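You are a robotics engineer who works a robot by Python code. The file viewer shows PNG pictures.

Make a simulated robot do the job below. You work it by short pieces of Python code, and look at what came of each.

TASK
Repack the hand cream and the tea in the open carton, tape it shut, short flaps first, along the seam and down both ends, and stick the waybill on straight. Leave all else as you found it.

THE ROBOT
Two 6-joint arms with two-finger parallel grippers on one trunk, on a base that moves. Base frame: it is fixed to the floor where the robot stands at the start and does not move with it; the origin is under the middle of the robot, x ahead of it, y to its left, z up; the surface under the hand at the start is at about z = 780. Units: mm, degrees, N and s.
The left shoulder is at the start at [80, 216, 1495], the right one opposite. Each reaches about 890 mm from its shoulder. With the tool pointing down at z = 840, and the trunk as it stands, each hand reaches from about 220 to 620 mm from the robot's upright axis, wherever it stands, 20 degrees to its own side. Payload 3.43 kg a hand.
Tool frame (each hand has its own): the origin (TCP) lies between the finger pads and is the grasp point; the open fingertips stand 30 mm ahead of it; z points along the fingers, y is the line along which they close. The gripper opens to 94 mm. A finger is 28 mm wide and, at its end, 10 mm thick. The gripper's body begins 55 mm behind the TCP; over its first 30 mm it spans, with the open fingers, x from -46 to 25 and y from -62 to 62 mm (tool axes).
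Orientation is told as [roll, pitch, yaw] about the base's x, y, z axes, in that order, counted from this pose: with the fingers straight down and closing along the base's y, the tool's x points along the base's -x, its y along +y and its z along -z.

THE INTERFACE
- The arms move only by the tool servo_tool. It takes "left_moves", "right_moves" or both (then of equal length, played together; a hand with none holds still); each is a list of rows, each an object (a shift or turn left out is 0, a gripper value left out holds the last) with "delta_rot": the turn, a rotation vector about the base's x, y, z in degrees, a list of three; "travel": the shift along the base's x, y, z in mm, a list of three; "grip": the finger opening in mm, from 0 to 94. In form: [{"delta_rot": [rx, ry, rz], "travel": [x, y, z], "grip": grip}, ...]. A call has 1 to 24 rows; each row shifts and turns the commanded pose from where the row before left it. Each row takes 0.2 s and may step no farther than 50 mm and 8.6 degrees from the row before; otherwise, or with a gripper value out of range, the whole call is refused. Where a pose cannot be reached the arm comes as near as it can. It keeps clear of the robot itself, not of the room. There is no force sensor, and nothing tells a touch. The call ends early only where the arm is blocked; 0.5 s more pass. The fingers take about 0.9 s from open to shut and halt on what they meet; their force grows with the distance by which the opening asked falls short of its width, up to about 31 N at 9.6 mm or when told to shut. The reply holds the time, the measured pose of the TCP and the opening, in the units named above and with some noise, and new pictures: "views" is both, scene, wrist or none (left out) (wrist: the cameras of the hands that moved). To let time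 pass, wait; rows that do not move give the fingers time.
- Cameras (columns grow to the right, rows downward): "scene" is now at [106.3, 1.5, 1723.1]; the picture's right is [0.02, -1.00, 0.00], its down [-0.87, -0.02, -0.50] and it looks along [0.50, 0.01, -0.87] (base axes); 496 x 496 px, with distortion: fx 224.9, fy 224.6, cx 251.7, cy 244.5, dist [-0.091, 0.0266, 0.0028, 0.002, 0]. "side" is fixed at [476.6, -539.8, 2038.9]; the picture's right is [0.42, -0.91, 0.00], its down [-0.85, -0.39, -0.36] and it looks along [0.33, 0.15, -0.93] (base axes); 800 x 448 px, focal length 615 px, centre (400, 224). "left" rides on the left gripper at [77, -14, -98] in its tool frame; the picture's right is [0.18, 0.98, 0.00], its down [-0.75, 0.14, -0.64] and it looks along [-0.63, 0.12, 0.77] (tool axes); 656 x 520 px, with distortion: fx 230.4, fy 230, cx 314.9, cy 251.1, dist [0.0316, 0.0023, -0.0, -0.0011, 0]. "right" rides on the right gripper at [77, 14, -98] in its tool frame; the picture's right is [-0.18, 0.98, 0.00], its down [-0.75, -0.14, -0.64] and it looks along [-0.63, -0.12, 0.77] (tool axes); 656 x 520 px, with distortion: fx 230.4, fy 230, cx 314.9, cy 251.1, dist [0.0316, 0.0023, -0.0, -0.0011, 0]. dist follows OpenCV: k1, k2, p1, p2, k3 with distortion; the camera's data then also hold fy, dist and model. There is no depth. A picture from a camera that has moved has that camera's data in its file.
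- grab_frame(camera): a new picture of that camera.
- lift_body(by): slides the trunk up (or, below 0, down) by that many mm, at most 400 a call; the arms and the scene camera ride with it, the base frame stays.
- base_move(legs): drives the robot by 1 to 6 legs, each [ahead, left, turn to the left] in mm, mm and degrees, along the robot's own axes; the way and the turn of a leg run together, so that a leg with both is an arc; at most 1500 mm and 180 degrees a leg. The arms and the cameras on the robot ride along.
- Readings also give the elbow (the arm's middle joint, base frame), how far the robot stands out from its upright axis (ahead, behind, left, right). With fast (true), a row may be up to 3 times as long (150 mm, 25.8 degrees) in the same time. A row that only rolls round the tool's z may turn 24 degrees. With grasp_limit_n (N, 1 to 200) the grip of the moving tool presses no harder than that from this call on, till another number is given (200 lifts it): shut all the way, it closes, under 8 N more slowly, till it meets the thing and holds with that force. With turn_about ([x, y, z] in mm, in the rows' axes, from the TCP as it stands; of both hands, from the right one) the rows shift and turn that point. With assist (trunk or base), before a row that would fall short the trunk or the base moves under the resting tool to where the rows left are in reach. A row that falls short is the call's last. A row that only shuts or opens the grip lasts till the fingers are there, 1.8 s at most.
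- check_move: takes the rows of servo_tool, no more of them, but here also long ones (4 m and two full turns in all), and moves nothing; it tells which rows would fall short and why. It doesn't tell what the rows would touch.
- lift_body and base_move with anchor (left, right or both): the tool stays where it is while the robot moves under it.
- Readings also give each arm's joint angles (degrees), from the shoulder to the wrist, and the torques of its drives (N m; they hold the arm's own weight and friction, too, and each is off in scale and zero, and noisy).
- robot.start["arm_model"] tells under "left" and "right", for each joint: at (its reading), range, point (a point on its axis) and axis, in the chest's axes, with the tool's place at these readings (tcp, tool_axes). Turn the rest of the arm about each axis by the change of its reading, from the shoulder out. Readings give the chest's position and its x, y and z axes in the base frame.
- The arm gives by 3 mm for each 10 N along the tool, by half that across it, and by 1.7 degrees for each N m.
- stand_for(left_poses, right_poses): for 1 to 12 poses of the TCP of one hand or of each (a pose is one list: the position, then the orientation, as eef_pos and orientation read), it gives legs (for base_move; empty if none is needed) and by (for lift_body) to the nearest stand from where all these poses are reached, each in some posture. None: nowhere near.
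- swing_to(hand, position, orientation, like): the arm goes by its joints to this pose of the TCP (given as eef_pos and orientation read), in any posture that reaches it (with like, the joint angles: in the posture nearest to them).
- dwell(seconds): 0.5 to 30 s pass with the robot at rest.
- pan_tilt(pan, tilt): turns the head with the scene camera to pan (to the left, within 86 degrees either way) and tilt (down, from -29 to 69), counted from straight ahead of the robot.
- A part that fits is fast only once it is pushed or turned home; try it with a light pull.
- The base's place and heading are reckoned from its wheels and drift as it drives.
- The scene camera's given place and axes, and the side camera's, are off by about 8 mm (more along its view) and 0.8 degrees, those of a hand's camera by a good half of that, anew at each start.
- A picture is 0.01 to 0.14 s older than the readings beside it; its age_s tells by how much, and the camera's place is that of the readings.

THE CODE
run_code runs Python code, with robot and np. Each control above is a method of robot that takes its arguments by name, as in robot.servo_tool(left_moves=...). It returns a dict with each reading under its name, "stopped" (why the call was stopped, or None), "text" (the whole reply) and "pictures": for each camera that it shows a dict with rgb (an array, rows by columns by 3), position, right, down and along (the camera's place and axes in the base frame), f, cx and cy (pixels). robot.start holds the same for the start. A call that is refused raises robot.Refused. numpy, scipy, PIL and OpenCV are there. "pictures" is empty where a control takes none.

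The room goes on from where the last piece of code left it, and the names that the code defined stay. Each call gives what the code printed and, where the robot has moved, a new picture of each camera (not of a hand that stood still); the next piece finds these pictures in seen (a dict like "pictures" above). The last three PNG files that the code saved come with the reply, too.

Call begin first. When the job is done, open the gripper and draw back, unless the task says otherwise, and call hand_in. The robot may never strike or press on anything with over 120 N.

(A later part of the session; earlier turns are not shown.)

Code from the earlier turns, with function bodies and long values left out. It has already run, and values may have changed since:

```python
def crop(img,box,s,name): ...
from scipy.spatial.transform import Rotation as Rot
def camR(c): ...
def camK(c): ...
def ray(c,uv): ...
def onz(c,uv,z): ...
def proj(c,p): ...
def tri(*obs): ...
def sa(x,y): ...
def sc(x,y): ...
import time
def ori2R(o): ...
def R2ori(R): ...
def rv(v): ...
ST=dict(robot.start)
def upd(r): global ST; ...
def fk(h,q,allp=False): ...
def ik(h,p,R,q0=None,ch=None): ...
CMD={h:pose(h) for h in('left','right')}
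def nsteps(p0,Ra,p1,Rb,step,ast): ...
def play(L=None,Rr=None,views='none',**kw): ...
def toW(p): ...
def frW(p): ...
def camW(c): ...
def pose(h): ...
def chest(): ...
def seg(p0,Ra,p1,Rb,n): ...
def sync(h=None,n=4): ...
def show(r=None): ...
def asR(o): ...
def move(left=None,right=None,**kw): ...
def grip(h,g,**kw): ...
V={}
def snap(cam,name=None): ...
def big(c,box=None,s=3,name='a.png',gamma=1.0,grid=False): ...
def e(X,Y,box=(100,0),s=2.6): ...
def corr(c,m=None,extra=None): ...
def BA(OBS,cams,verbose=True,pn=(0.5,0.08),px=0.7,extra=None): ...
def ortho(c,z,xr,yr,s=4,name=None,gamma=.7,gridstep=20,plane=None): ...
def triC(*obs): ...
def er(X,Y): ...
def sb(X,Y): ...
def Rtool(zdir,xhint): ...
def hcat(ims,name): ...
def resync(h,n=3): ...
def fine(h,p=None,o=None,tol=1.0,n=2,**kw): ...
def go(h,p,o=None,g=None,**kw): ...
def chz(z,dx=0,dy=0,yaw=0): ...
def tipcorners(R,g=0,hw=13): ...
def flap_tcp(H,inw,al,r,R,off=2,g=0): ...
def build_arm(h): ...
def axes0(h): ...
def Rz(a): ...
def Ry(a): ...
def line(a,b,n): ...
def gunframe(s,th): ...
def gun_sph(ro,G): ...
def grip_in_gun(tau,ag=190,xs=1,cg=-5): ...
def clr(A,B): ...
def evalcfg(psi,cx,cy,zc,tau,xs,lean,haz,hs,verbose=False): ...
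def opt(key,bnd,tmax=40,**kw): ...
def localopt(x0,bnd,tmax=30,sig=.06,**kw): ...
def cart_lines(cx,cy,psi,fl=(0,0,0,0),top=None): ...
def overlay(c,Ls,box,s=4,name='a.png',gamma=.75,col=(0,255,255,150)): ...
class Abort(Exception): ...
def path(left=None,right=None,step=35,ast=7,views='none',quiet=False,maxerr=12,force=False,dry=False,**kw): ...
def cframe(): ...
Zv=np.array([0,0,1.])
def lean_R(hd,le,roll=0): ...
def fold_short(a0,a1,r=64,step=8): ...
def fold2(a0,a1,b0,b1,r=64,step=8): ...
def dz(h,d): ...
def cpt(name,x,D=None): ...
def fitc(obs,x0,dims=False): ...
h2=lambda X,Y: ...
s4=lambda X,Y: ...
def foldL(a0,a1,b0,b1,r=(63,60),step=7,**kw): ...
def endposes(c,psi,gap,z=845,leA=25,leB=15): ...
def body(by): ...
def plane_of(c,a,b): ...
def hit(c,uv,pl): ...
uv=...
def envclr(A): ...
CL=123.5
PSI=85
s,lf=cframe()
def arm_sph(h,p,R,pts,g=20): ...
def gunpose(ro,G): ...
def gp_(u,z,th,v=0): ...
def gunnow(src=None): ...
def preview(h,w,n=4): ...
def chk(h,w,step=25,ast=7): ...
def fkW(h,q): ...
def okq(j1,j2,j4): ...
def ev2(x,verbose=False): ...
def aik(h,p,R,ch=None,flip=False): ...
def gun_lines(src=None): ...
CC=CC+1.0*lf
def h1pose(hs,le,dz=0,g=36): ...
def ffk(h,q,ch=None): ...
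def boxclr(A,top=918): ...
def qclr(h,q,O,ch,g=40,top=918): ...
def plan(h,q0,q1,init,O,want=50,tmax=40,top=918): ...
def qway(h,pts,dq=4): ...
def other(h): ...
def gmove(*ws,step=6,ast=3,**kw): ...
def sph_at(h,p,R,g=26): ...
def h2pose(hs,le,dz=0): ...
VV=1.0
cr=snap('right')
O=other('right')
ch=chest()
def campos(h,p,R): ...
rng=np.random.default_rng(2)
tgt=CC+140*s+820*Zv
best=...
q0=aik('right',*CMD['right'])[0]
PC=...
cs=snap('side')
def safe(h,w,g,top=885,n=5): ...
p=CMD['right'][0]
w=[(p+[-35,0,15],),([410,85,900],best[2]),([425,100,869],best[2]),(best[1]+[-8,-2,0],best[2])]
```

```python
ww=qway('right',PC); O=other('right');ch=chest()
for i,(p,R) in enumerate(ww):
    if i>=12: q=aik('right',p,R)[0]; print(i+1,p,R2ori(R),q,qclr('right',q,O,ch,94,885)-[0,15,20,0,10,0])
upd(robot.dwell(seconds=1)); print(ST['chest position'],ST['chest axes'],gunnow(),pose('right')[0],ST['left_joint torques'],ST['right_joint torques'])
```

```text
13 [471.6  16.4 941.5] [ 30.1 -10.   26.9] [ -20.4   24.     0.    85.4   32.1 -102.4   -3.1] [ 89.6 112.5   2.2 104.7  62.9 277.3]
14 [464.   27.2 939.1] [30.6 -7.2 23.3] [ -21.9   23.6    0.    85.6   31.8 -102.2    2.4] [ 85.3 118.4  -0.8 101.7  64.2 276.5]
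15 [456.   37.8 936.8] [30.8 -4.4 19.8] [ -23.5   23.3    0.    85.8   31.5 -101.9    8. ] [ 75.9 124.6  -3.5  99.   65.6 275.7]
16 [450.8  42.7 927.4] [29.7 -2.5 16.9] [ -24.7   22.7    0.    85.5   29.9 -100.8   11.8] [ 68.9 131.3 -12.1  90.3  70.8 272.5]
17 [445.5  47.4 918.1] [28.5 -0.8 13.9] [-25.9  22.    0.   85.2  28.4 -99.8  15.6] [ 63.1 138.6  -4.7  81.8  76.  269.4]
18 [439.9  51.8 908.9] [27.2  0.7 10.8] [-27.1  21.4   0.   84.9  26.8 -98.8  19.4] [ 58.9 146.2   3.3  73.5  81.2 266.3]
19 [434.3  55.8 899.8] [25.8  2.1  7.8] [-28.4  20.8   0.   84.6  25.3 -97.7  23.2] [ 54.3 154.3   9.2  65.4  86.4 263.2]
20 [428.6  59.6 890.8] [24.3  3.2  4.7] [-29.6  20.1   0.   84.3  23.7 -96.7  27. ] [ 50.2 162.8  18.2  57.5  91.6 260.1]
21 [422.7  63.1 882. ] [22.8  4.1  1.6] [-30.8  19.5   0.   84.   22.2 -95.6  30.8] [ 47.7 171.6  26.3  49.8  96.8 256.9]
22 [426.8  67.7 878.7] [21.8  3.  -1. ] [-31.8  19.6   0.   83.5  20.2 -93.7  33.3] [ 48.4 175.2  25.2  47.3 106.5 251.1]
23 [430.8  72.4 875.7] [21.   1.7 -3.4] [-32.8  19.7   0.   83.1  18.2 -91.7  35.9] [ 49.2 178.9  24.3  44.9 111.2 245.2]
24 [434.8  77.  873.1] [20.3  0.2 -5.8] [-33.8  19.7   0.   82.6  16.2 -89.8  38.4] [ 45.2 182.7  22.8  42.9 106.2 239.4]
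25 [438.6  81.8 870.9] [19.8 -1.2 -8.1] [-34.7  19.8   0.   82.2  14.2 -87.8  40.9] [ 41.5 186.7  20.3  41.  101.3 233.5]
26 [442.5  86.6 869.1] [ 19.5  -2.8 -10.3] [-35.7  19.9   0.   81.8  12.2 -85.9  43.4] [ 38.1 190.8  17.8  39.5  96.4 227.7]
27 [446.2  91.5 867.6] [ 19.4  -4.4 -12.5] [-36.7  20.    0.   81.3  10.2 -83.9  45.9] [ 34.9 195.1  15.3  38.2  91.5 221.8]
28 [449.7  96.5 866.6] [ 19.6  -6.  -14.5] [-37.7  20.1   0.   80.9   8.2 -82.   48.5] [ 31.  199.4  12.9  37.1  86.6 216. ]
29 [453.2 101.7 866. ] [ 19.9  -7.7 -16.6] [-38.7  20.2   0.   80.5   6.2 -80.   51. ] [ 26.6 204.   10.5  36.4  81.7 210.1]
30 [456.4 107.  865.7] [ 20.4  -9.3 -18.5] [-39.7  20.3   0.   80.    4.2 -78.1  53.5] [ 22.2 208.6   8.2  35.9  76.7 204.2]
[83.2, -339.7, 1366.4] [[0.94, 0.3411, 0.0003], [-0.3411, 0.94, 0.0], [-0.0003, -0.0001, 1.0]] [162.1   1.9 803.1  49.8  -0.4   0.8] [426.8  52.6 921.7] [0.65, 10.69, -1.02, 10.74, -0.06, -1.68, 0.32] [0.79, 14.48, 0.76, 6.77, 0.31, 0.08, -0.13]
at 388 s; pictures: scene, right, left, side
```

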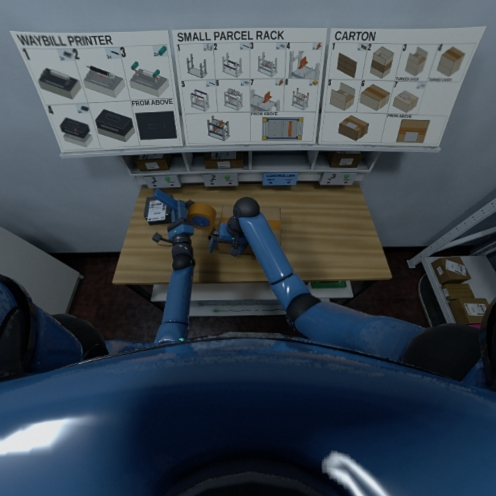

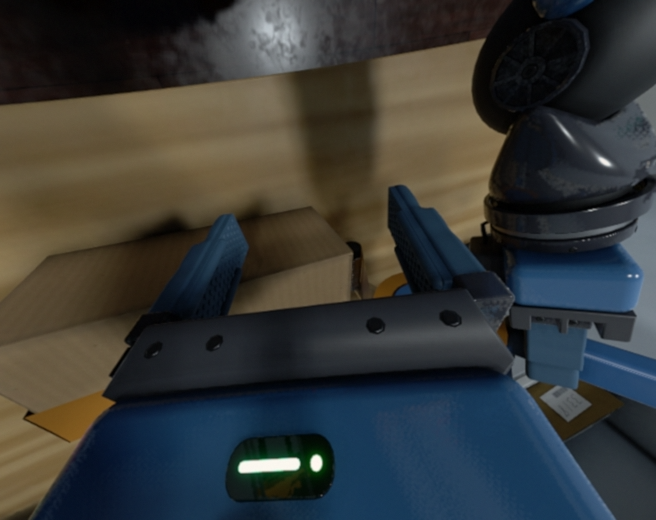

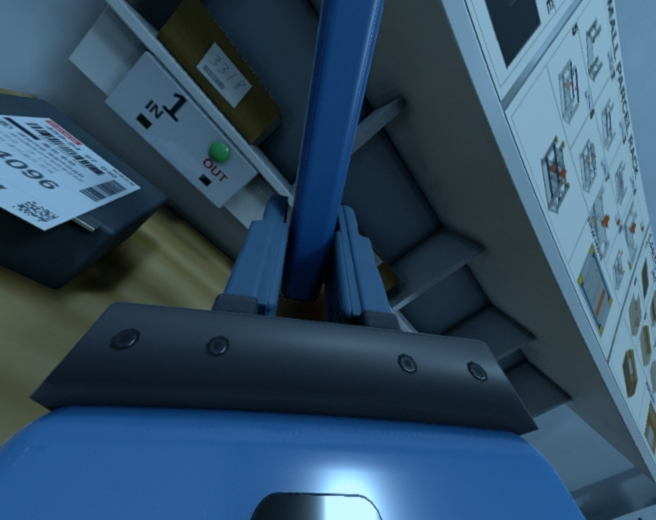

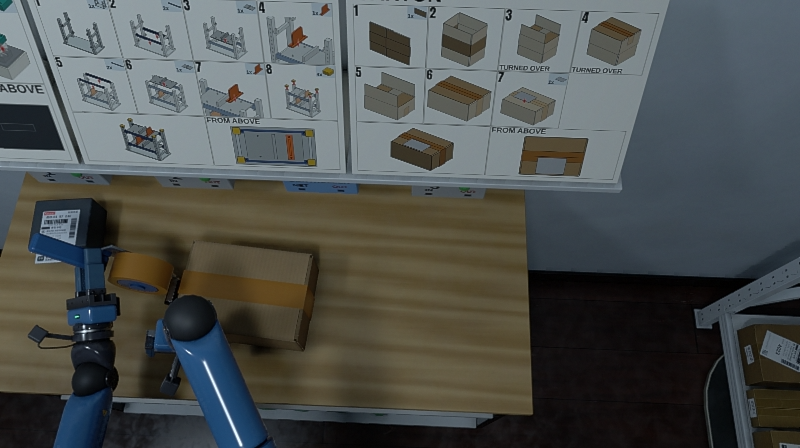

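```python
CMD['right']=pose('right');CMD['left']=pose('left')
p=CMD['right'][0]; w=[(p+[-25,0,10],),([410,85,900],best[2]),([425,100,869],best[2]),(best[1]+[-10,-2,0],best[2])]
m=safe('right',w,94)
if m[:4].min()>12: path(right=w,step=20)
cr=snap('right','R16'); uv=proj(corr(cr),tgt); bx=(int(uv[0]-70),int(uv[1]-60),int(uv[0]+70),int(uv[1]+90))
hcat([big(cr,bx,5,None,.5,True),overlay(cr,gun_lines()+cart_lines(CC[0],CC[1],PSI,None,885),bx,5,None,.5)],'a.png')
```

```text
clear: arm,env,carton,table,joint*5,sing [ 21.3 172.3  22.2  39.   55.1 205.5]
at 390 s; pictures: scene, right, side, a.png
```

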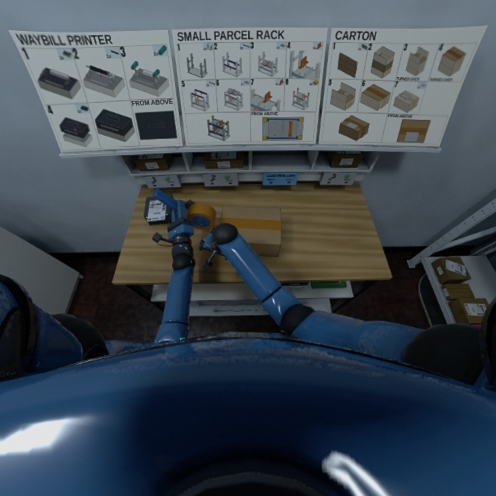

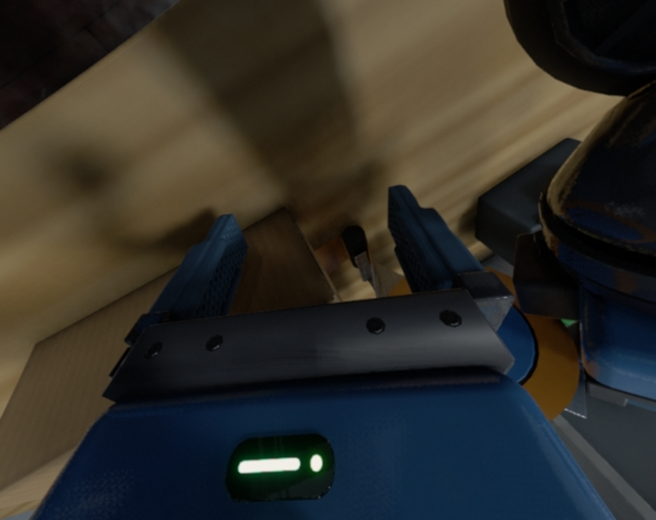

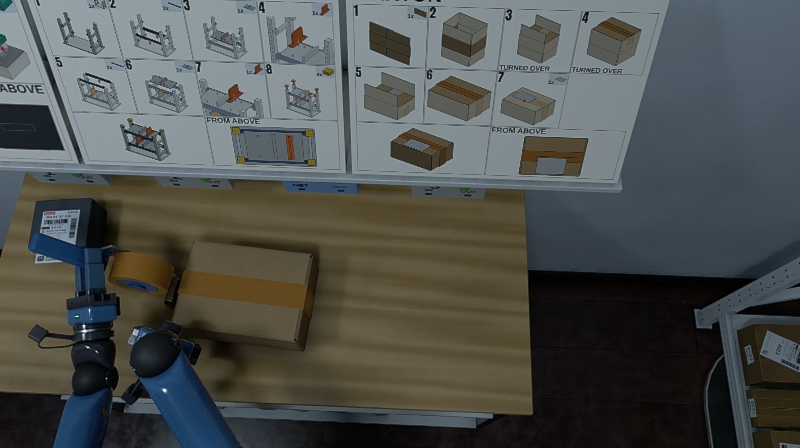

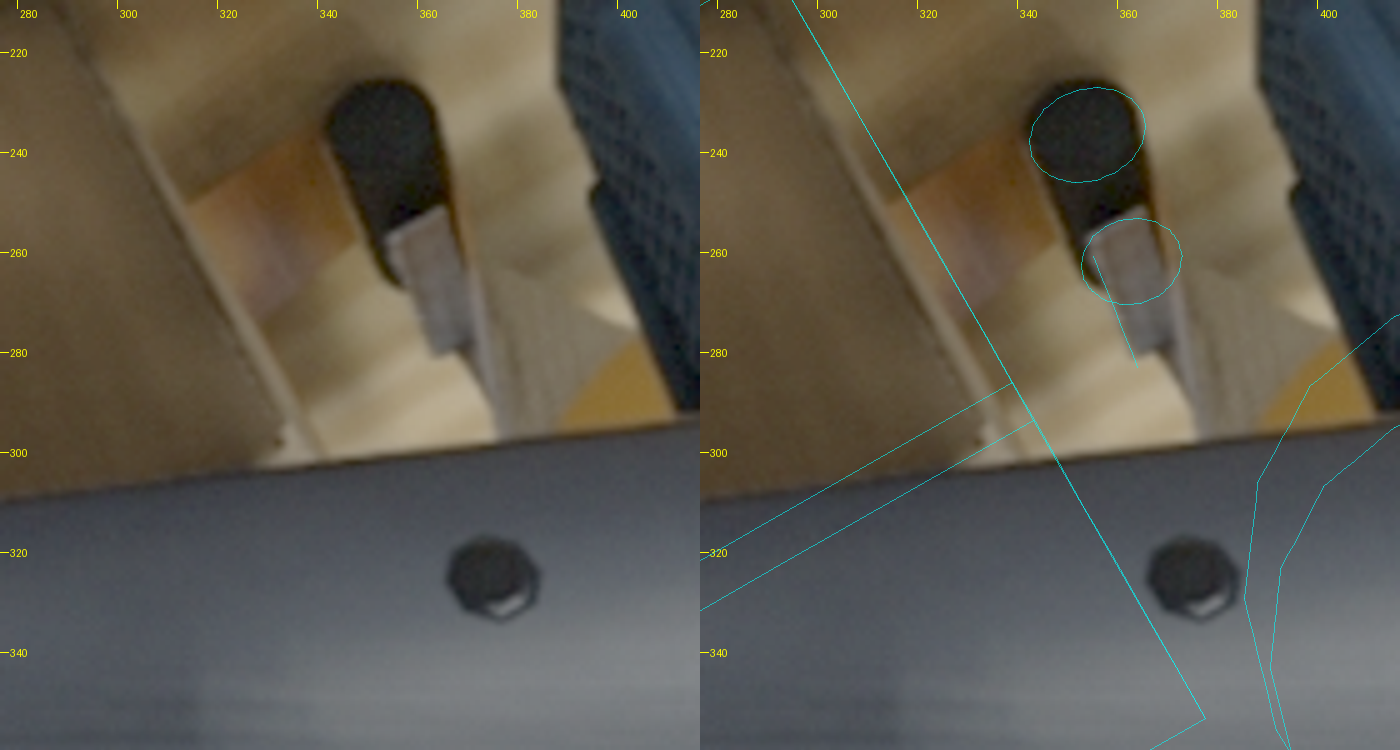

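```python
CC=CC-3.0*s
def hcam(h,p,R):
    c=dict(V['R16'] if h=='right' else V['L16']); p0,R0_=c['tool']; T=R@R0_.T
    c['position']=np.array(p)+T@(c['position']-p0)
    for k in('right','down','along'): c[k]=T@c[k]
    return corr(c)
def visible(uv):
    u,v=uv; return 30<u<626 and v>25 and (v<175 or (262<u<378 and v<290))
Og=np.vstack([sph_at('left',*gp_(u,z,th)) for u,z,th in((135,820,50),(140,835,60),(136,865,35),(165,805,50))])
ch=chest();best=None;rng=np.random.default_rng(3);t=time.time();T1=CC+128*s+806*Zv;T2=CC+128*s+850*Zv
def vscore(x):
    p=x[:3];R=ori2R(x[3:]);q=aik('right',p,R)[0];c=qclr('right',q,Og,ch,94,885)-[0,15,20,0,10,0];cam=hcam('right',p,R)
    pen=np.maximum(np.array([25,20,20,20,25,30])-c,0).sum()
    vis=all(((T-cam['position'])@cam['along']>50) and visible(proj(cam,T)) for T in(T1,T2))
    return min((cam['position']-CC)@s,150)-.15*np.linalg.norm(T1-cam['position'])-2*pen-(0 if vis else 300),c,cam['position']
x=np.r_[CMD['right'][0],R2ori(CMD['right'][1])];f=vscore(x)[0]
while time.time()-t<30:
    y=x+rng.normal(size=6)*np.array([15,15,15,10,10,15])*rng.choice([.2,1,3]);g=vscore(y)[0]
    if g>f:x,f=y,g
print(x,vscore(x),(vscore(x)[2]-CC)@s); XV=x
safe('right',[(x[:3],x[3:])],94)
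```

```text
[ 532.4   32.   977.1   17.    -6.6 -108.5] (np.float64(110.98017313882329), array([ 25.2,  89.5,  47.3, 149.8,  57.7, 280.4]), array([ 548.4,  119.8, 1064.8])) 150.10197280588852
clear: arm,env,carton,table,joint*5,sing [ -6.7  89.5   7.8  61.   57.7 218.1]
at 390 s; pictures: none, as the robot has not moved
```

```python
_vs=vscore
def vscore(x):
    f,c,cp_=_vs(x); return f-3*max(0,cp_[0]-400)-2*max(0,cp_[2]-980),c,cp_
res=[]
for x in (np.r_[CMD['right'][0]+[-10,-30,0],R2ori(CMD['right'][1])],np.array([420,60,850,20,-30,-60.]),np.array([420,60,840,0,-40,-90.])):
    f=vscore(x)[0];t=time.time()
    while time.time()-t<15:
        y=x+rng.normal(size=6)*np.array([15,15,15,10,10,15])*rng.choice([.2,1,3]);g=vscore(y)[0]
        if g>f:x,f=y,g
    print(x,vscore(x),(vscore(x)[2]-CC)@s);res.append((f,x)); safe('right',[(x[:3],x[3:])],94)
```

```text
[426.3  77.1 868.4  69.6 -23.  -60.3] (np.float64(83.29764417555674), array([ 25.1, 278.4,  21.1,  20.2,  26.4,  54.3]), array([307.5, 113.6, 883.2])) 122.96314367386908
clear: arm,env,carton,table,joint*5,sing [ 29.1 257.2  20.2  20.2  26.4  54.3]
[501.2 123.6 906.4  24.6 -86.8  -8.7] (np.float64(17.819277324479586), array([ -4.5, 194.7,   5.4,  30.7,  27. ,  65.6]), array([399.6, 113.3, 834.2])) 130.62862172414825
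clear: arm,env,carton,table,joint*5,sing [ -2.7 194.7 -28.3  30.7  23.8  65.6]
[427.3  77.6 868.5  68.5 -24.1 -59.9] (np.float64(82.88249496307307), array([ 24.3, 277.8,  20.3,  20.7,  26. ,  57.4]), array([308.6, 114.5, 882.9])) 123.87134413482103
clear: arm,env,carton,table,joint*5,sing [ 29.  257.   20.   20.7  26.   57.4]
at 390 s; pictures: none, as the robot has not moved
```

```python
x=res[0][1]; path(right=[(x[:3],x[3:])],step=15,ast=5)
def gapview(name=None,ov=False):
    cr=snap('right'); c=corr(cr)
    im=ortho(cr,0,(775,915),(-215,-95),5,None,.5,10,plane=lambda X,Y: CC+np.outer(X,Zv)-np.outer(Y,s)+24*lf)
    if name: im.save(name)
    return im
i0=gapview()
gmove((150,810,50,VV),step=4); i1=gapview()
gmove((139,820,50,VV),step=4); i2=gapview()
hcat([i0,i1,i2],'a.png')
```

```text
[150. 810.  50.   1.] -> [148.9   1.6 812.   50.2  -0.2  -0.1] open 26.5 tq [0.15, 10.46, -1.07, 10.74, -0.04, -1.62, 0.28]
[139. 820.  50.   1.] -> [138.7   2.  820.3  50.2  -0.3  -0. ] open 26.5 tq [0.54, 10.35, -1.03, 10.53, -0.2, -1.62, 0.36]
at 396 s; pictures: scene, right, left, side, a.png
```

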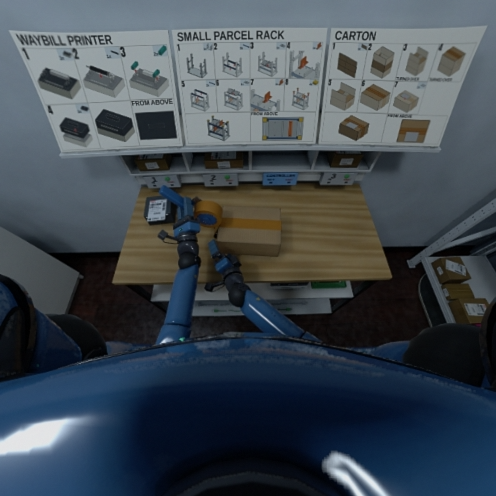

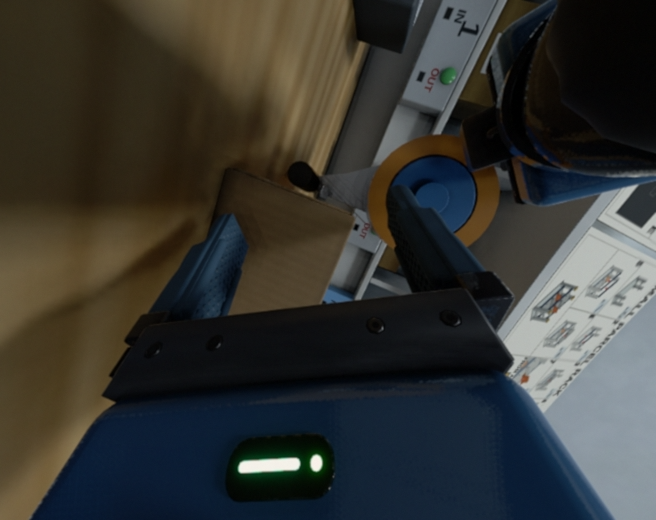

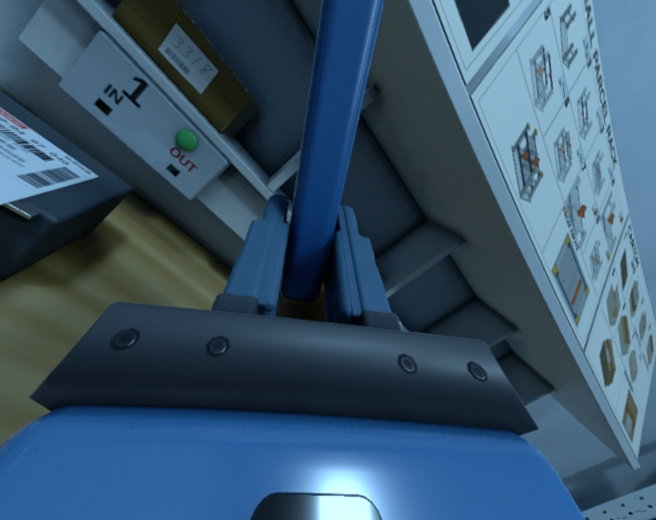

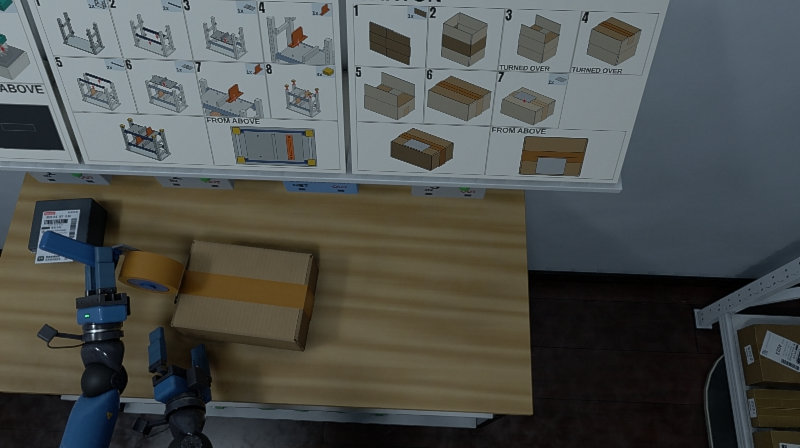

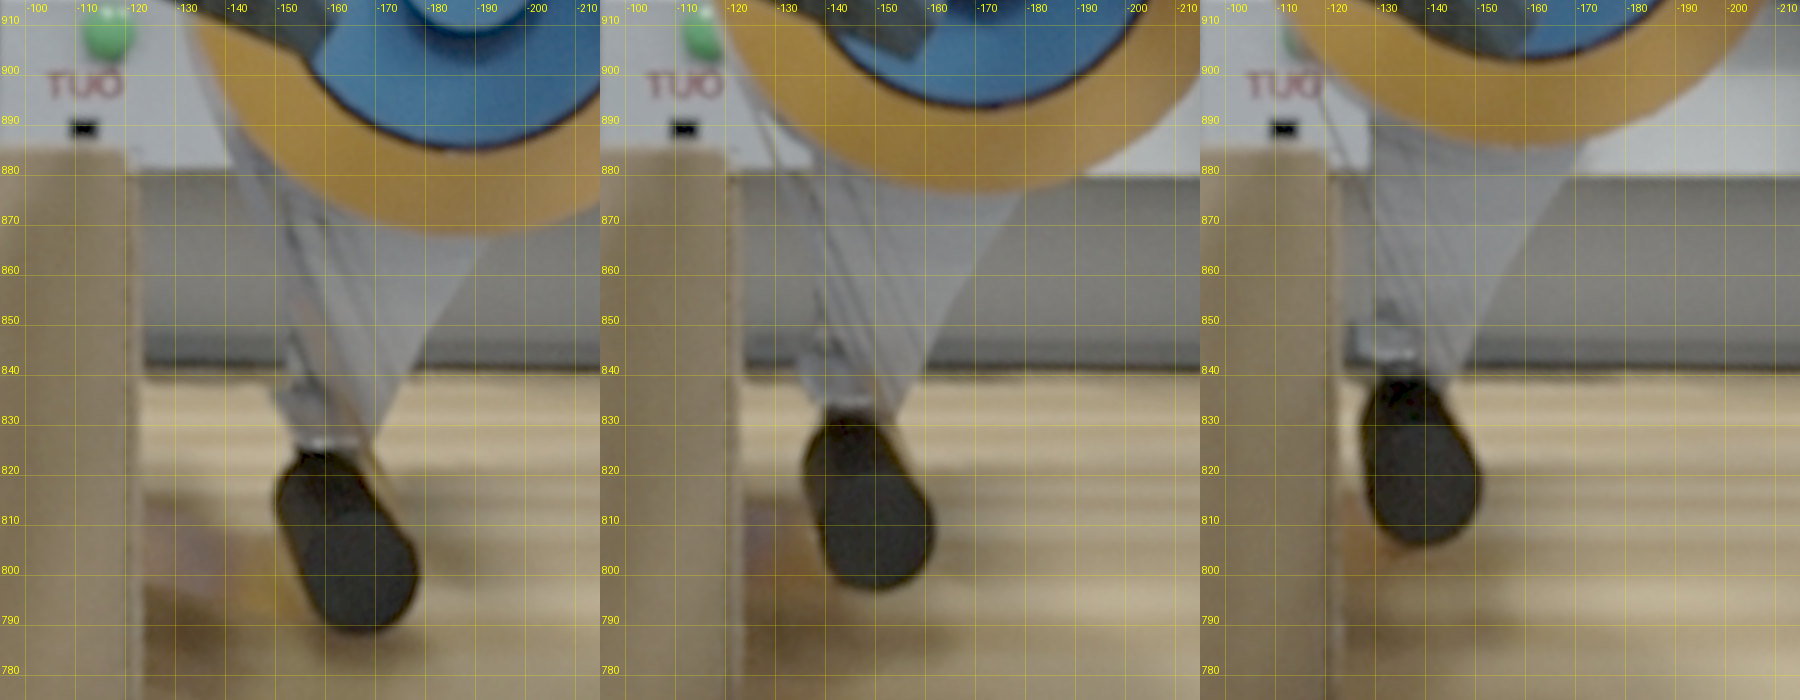

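```python
gmove((138,828,53,VV),step=3); gmove((134,828,53,VV),step=2); i0=gapview()
gmove((132,824,53,VV),step=2); i1=gapview()
gmove((146,822,53,VV),step=3); i2=gapview()
hcat([i0,i1,i2],'a.png')
```

```text
[138. 828.  53.   1.] -> [137.4   1.5 828.   53.2  -0.1  -0.1] open 26.5 tq [0.91, 10.2, -0.99, 10.94, -0.21, -1.55, 0.35]
[134. 828.  53.   1.] -> [135.2   1.6 828.9  53.4   0.1   0.1] open 26.5 tq [0.23, 10.71, -1.07, 9.97, -0.13, -1.28, 0.45]
[132. 824.  53.   1.] -> [132.1   1.7 825.1  53.2  -0.    0.1] open 26.5 tq [-0.12, 9.14, -1.1, 9.85, -0.29, -0.95, 0.36]
[146. 822.  53.   1.] -> [146.1   3.9 823.6  53.3  -0.2   0.1] open 26.5 tq [0.48, 10.43, -1.05, 10.36, -0.01, -1.71, 0.24]
at 401 s; pictures: scene, left, side, a.png
```

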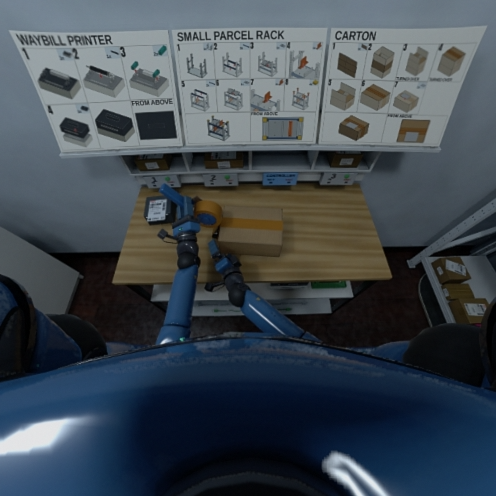

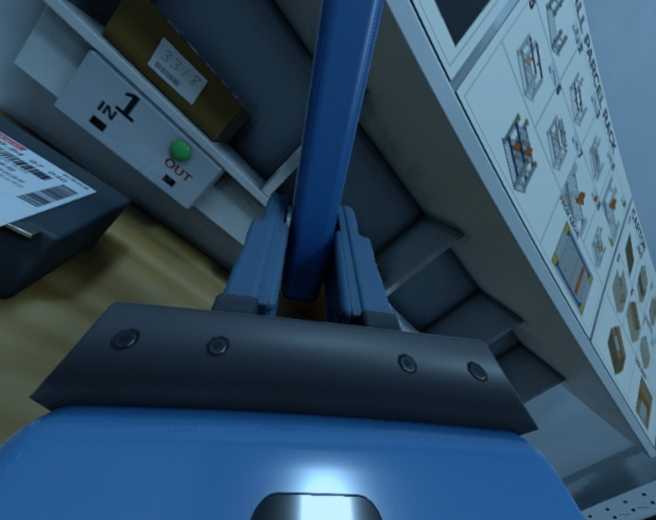

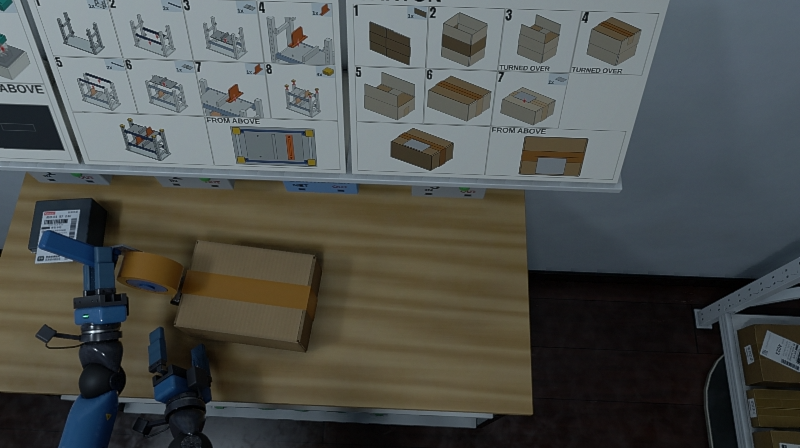

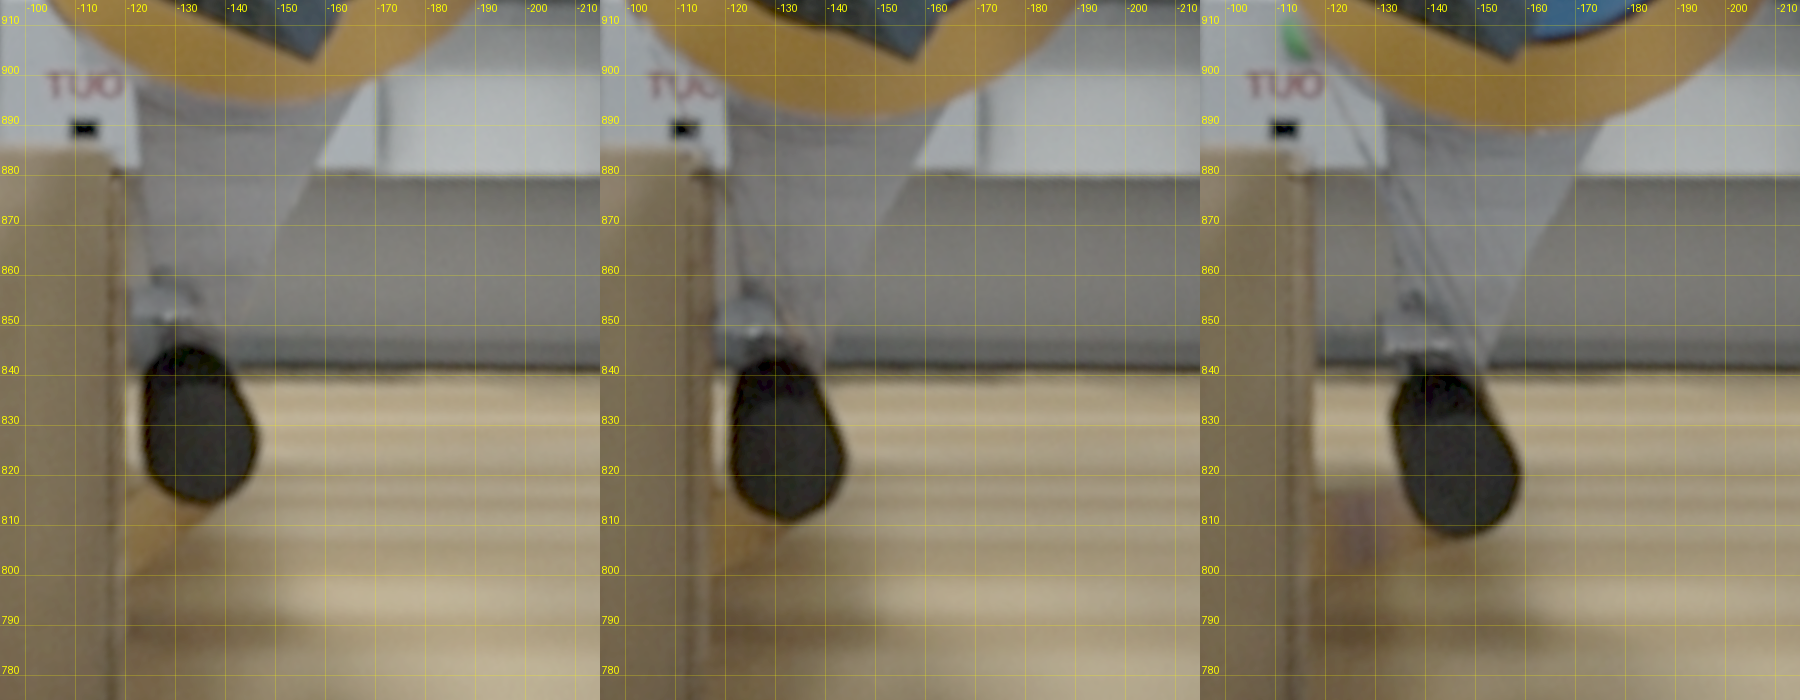

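```python
import inspect
print(gunnow(),CC,PSI,CL)
show()
```

```text
[146.1   3.9 823.6  53.3  -0.2   0.1] [548.7 -30.9   0. ] 85 123.5
left [554.6 202.1 995.6] [115.   49.  -63.6] open 26.5 q [   0.6   -4.3    0.    89.6 -156.4  -22.8   13.8] dev [-2.5 -0.6  2.1]
right [425.6  77.9 868.1] [ 69.3 -23.2 -60. ] open 93.8 q [-49.7  -1.9   0.   86.4 -59.1 -28.  130.1] dev [-0.8  0.8 -0.3]
chest [ -53.9  -18.9 1365.9] t 400.6 stopped None
at 401 s; pictures: none, as the robot has not moved
```

```python
from PIL import Image
cr=snap('right'); cl_=snap('left'); cs=snap('side')
Image.fromarray(cr['rgb']).resize((1312,1040),Image.LANCZOS).save('r.png')
Image.fromarray(cl_['rgb']).resize((1312,1040),Image.LANCZOS).save('l.png')
gapview('g.png')
```

```text
at 401 s; pictures: r.png, l.png, g.png
```

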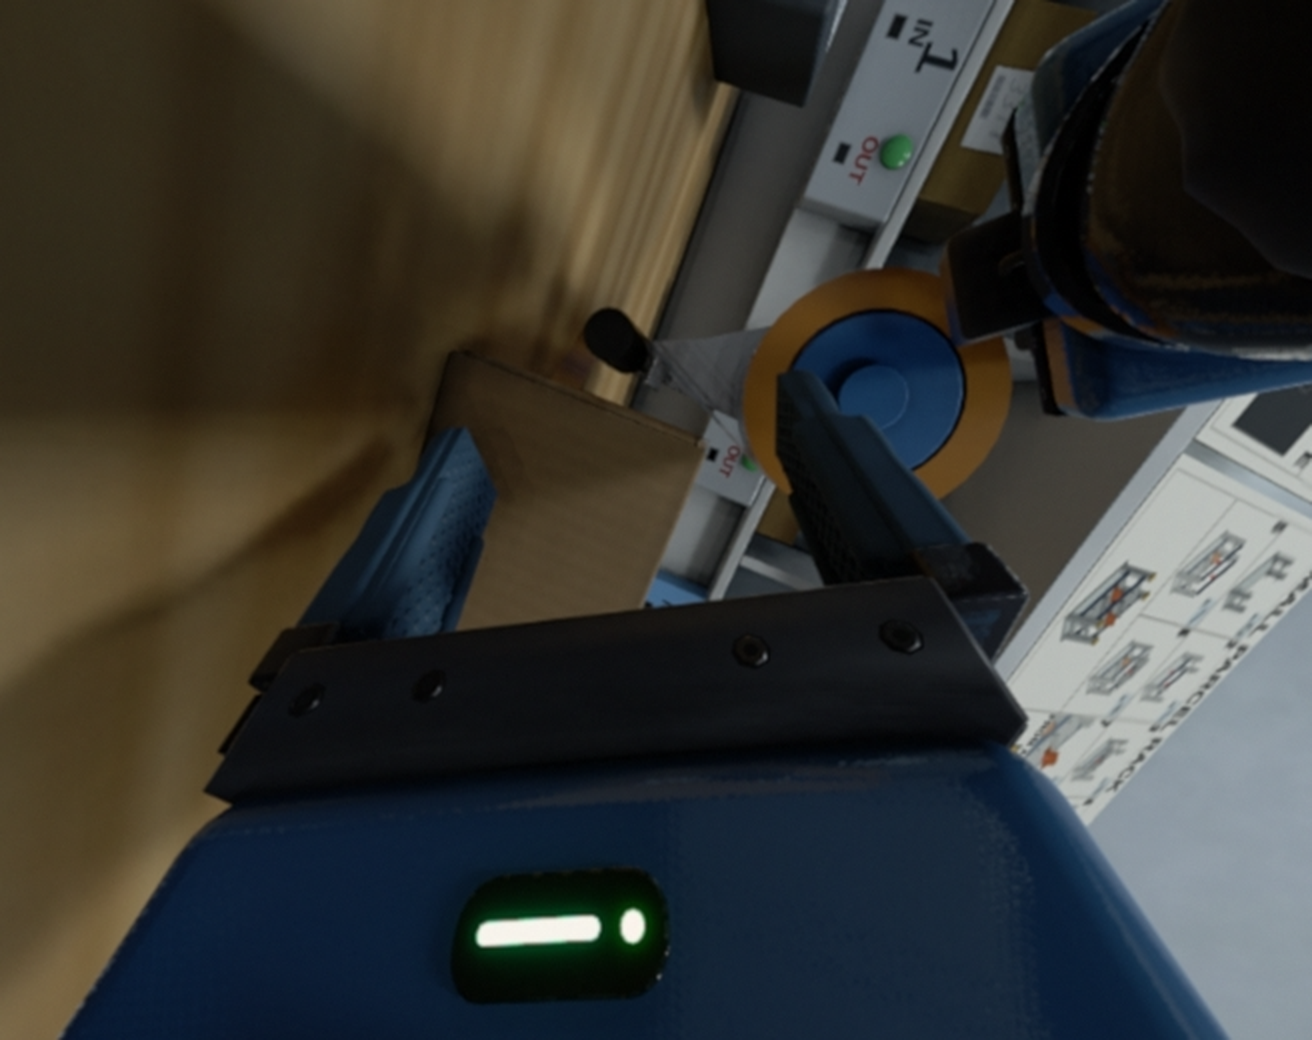

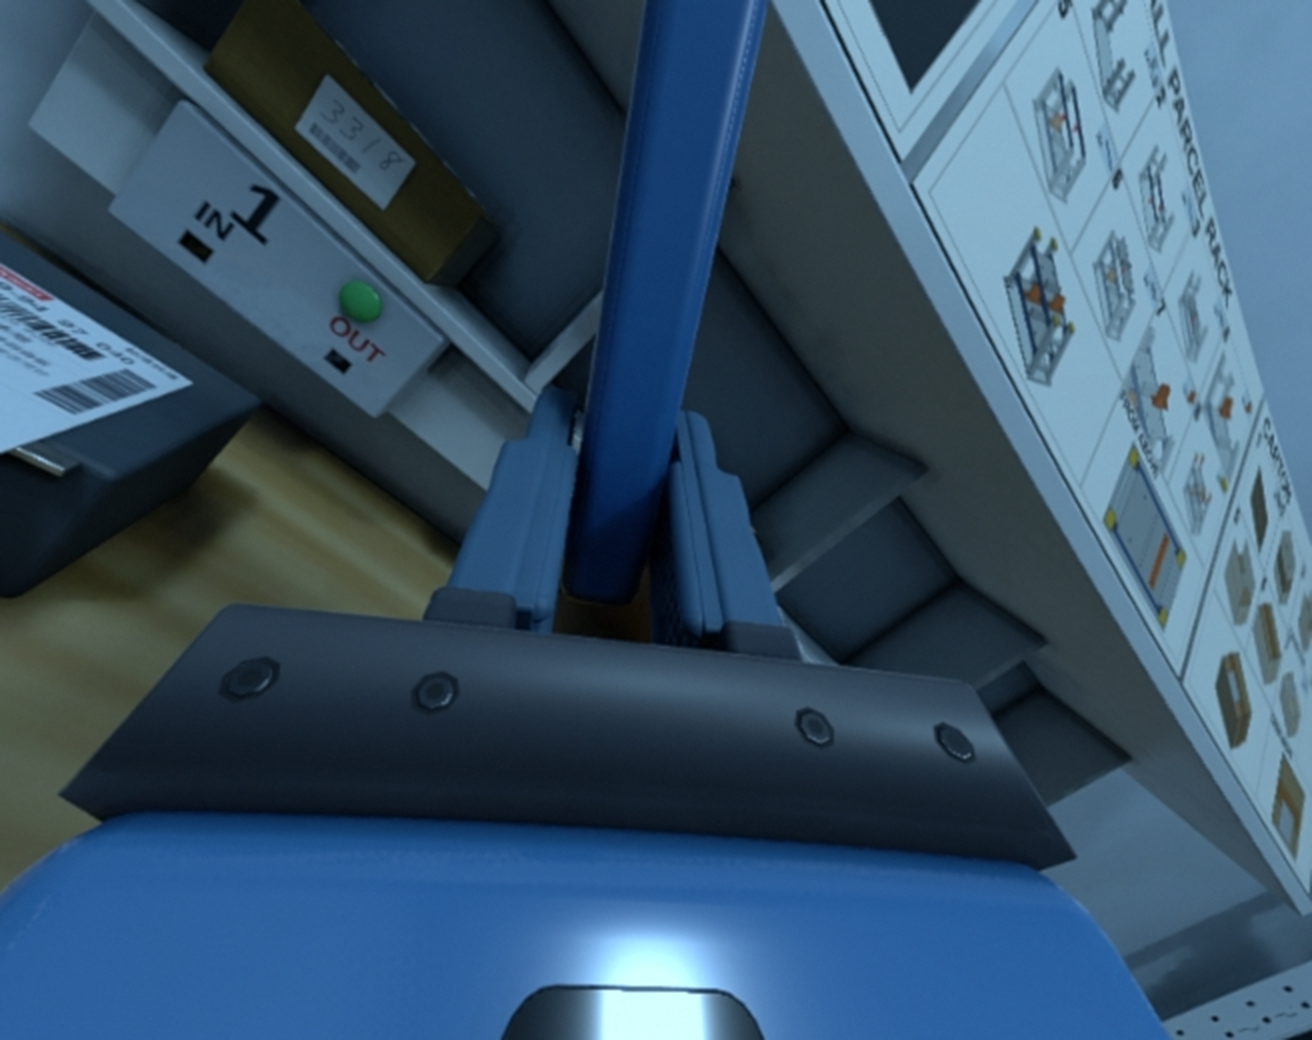

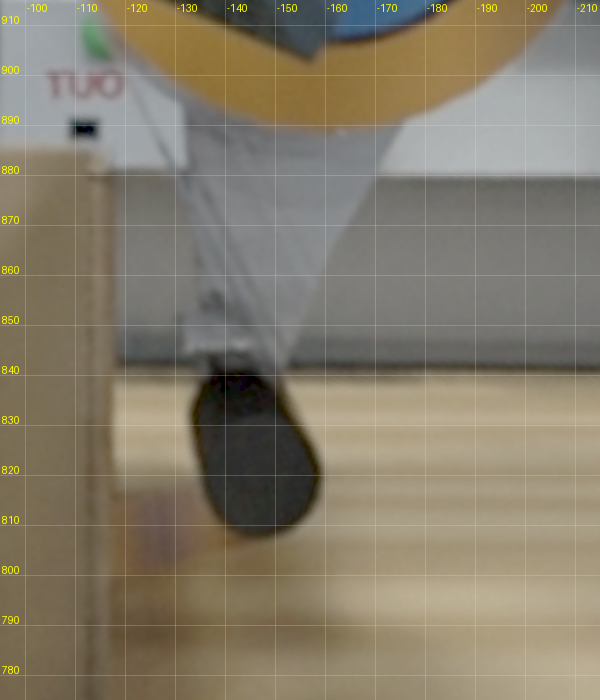

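```python
CC0=CC.copy()
CC=CC-7.0*s
print(CC,gunnow())
im=ortho(cs,885,(420,680),(-200,140),3)
im.save('o.png')
```

```text
[548.1 -37.9   0. ] [153.1   3.9 823.6  53.3  -0.2   0.1]
at 401 s; pictures: o.png
```

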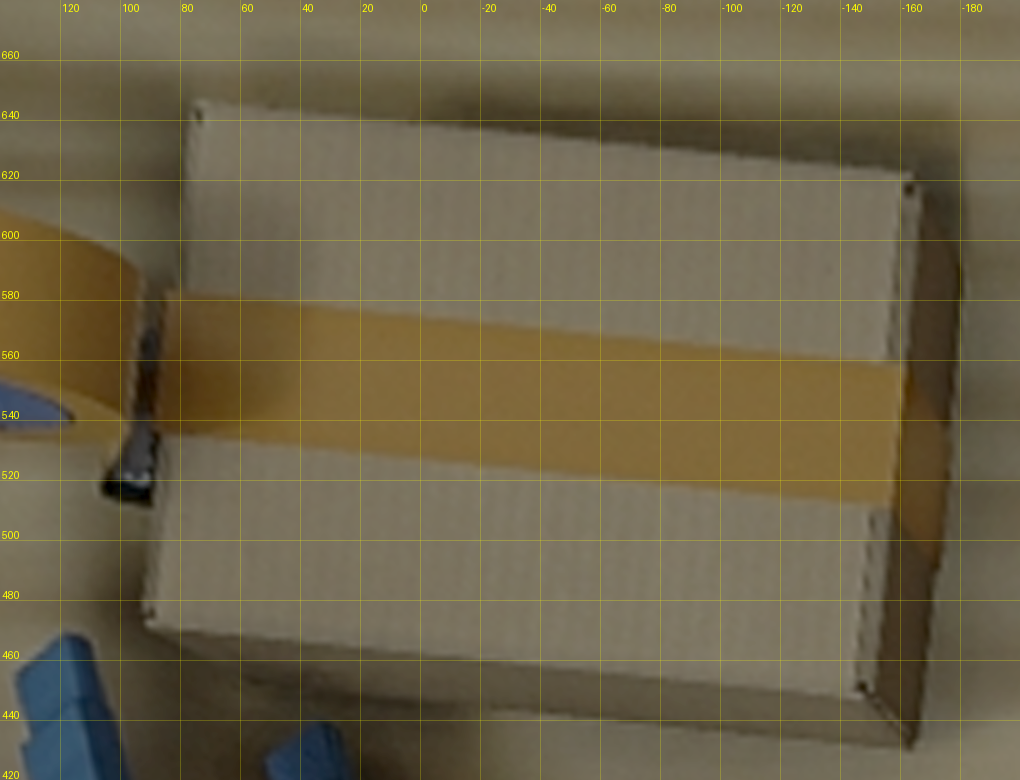

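```python
CC=np.array([546.8,-37.8,0.]); PSI=84.4; s=Rz(PSI)@[1,0,0]; lf=Rz(PSI)@[0,1,0]
print(gunnow(),VV)
safe('left',[gp_(152,830,40,1),gp_(148,866,30,1)],27)
gmove((152,830,40,1),(148,866,30,1),step=8,ast=3)
gapview('g.png')
```

```text
[153.1   4.2 823.6  53.3  -0.2   0.7] 1.0
clear: arm,env,carton,table,joint*5,sing [33.9 73.5 11.5 27.4 28.8 13.6]
[148 866  30   1] -> [147.5   1.8 867.4  30.2  -0.1  -0.1] open 26.5 tq [0.52, 11.32, -1.06, 10.4, 0.01, -1.63, 0.31]
at 403 s; pictures: scene, left, side, g.png
```

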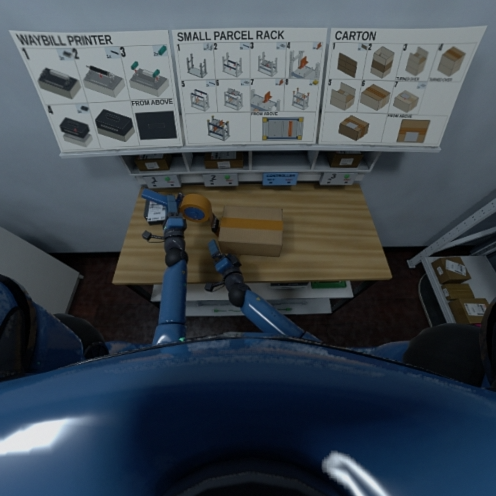

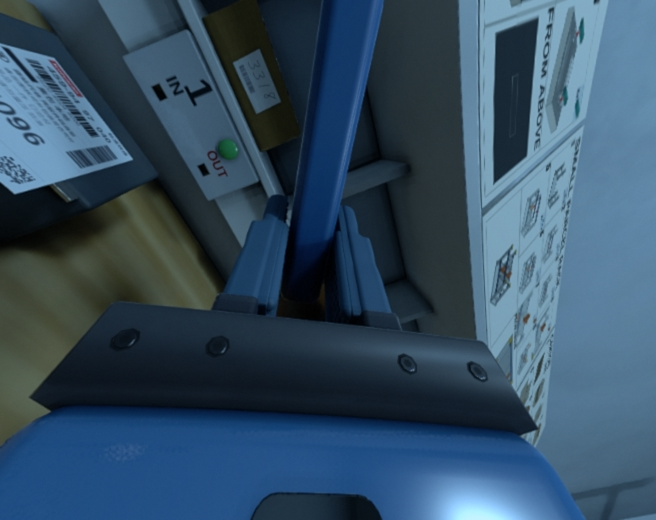

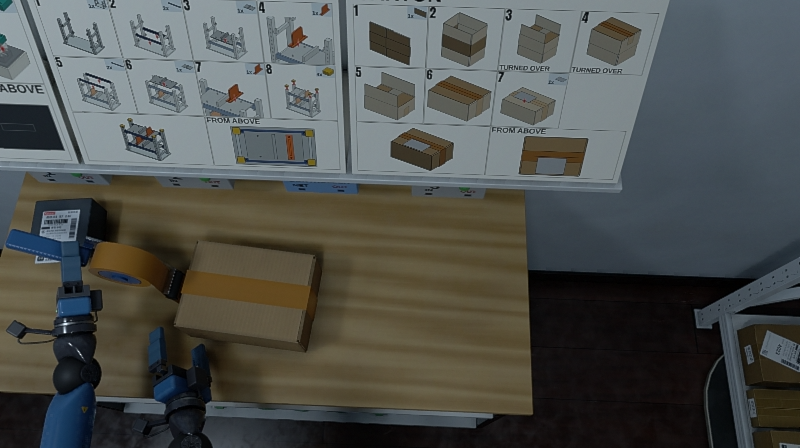

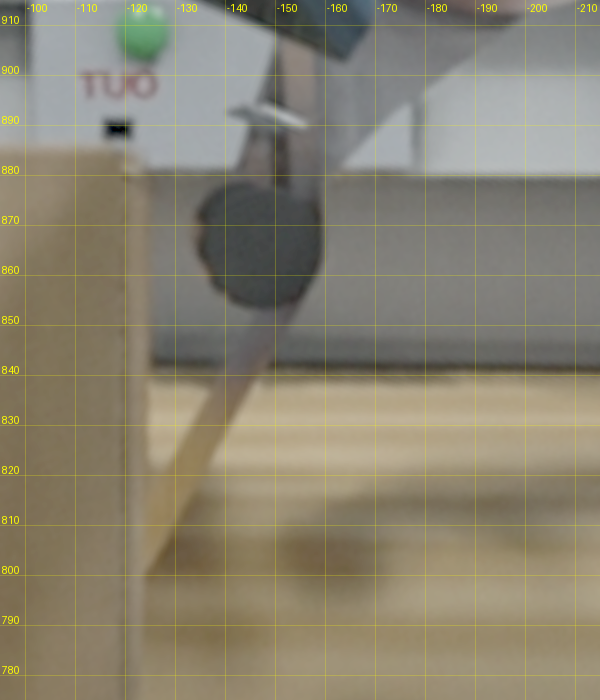

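```python
gmove((137,866,30,1),step=4)
gmove((132.5,866,30,1),step=2)
a=gapview()
gmove((143,866,30,1),step=3)
b=gapview()
hcat([a,b],'g.png')
```

```text
[137 866  30   1] -> [136.4   1.1 866.8  30.2  -0.1  -0.1] open 26.5 tq [0.6, 10.66, -1.05, 10.87, -0.16, -1.45, 0.4]
[132.5 866.   30.    1. ] -> [132.1   2.1 866.8  30.5  -0.2   0.1] open 26.5 tq [-0.23, 10.63, -1.07, 10.65, -0.06, -1.3, 0.56]
[143 866  30   1] -> [140.2   2.6 868.1  30.1  -0.2  -0. ] open 26.5 tq [0.53, 10.42, -1.04, 10.92, 0.0, -1.52, 0.33]
at 406 s; pictures: scene, left, side, g.png
```

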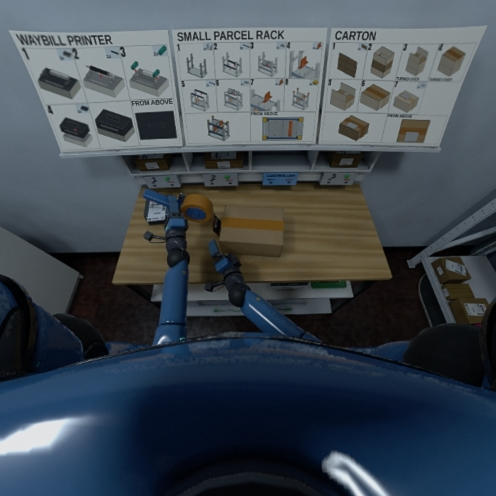

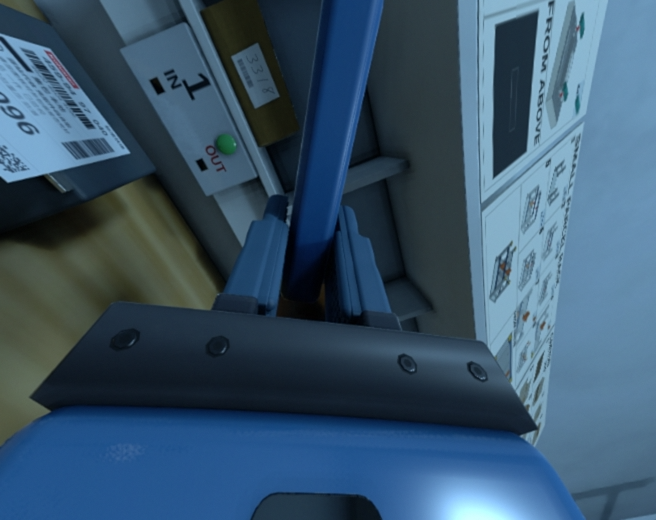

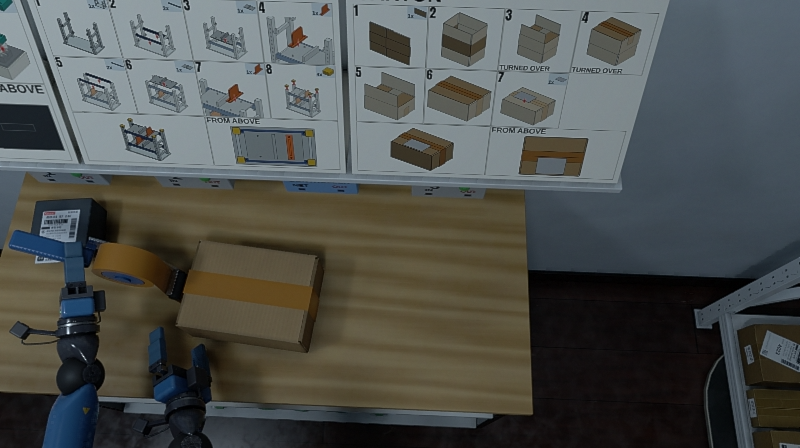

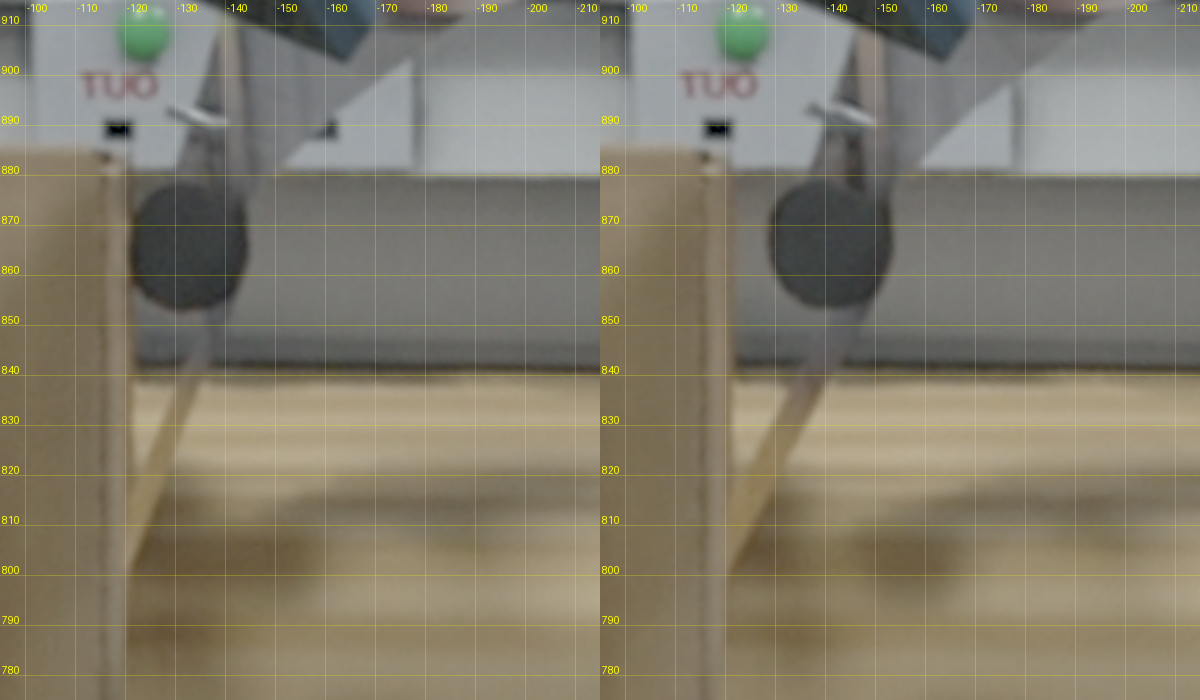

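```python
p,R=pose('right'); print(R)
CC=CC-3.3*s
print(gunnow())
```

```text
[[-0.5  0.1  0.9]
 [ 0.8  0.5  0.3]
 [-0.4  0.9 -0.3]]
[143.5   2.6 868.1  30.1  -0.2  -0. ]
at 406 s; pictures: none, as the robot has not moved
```

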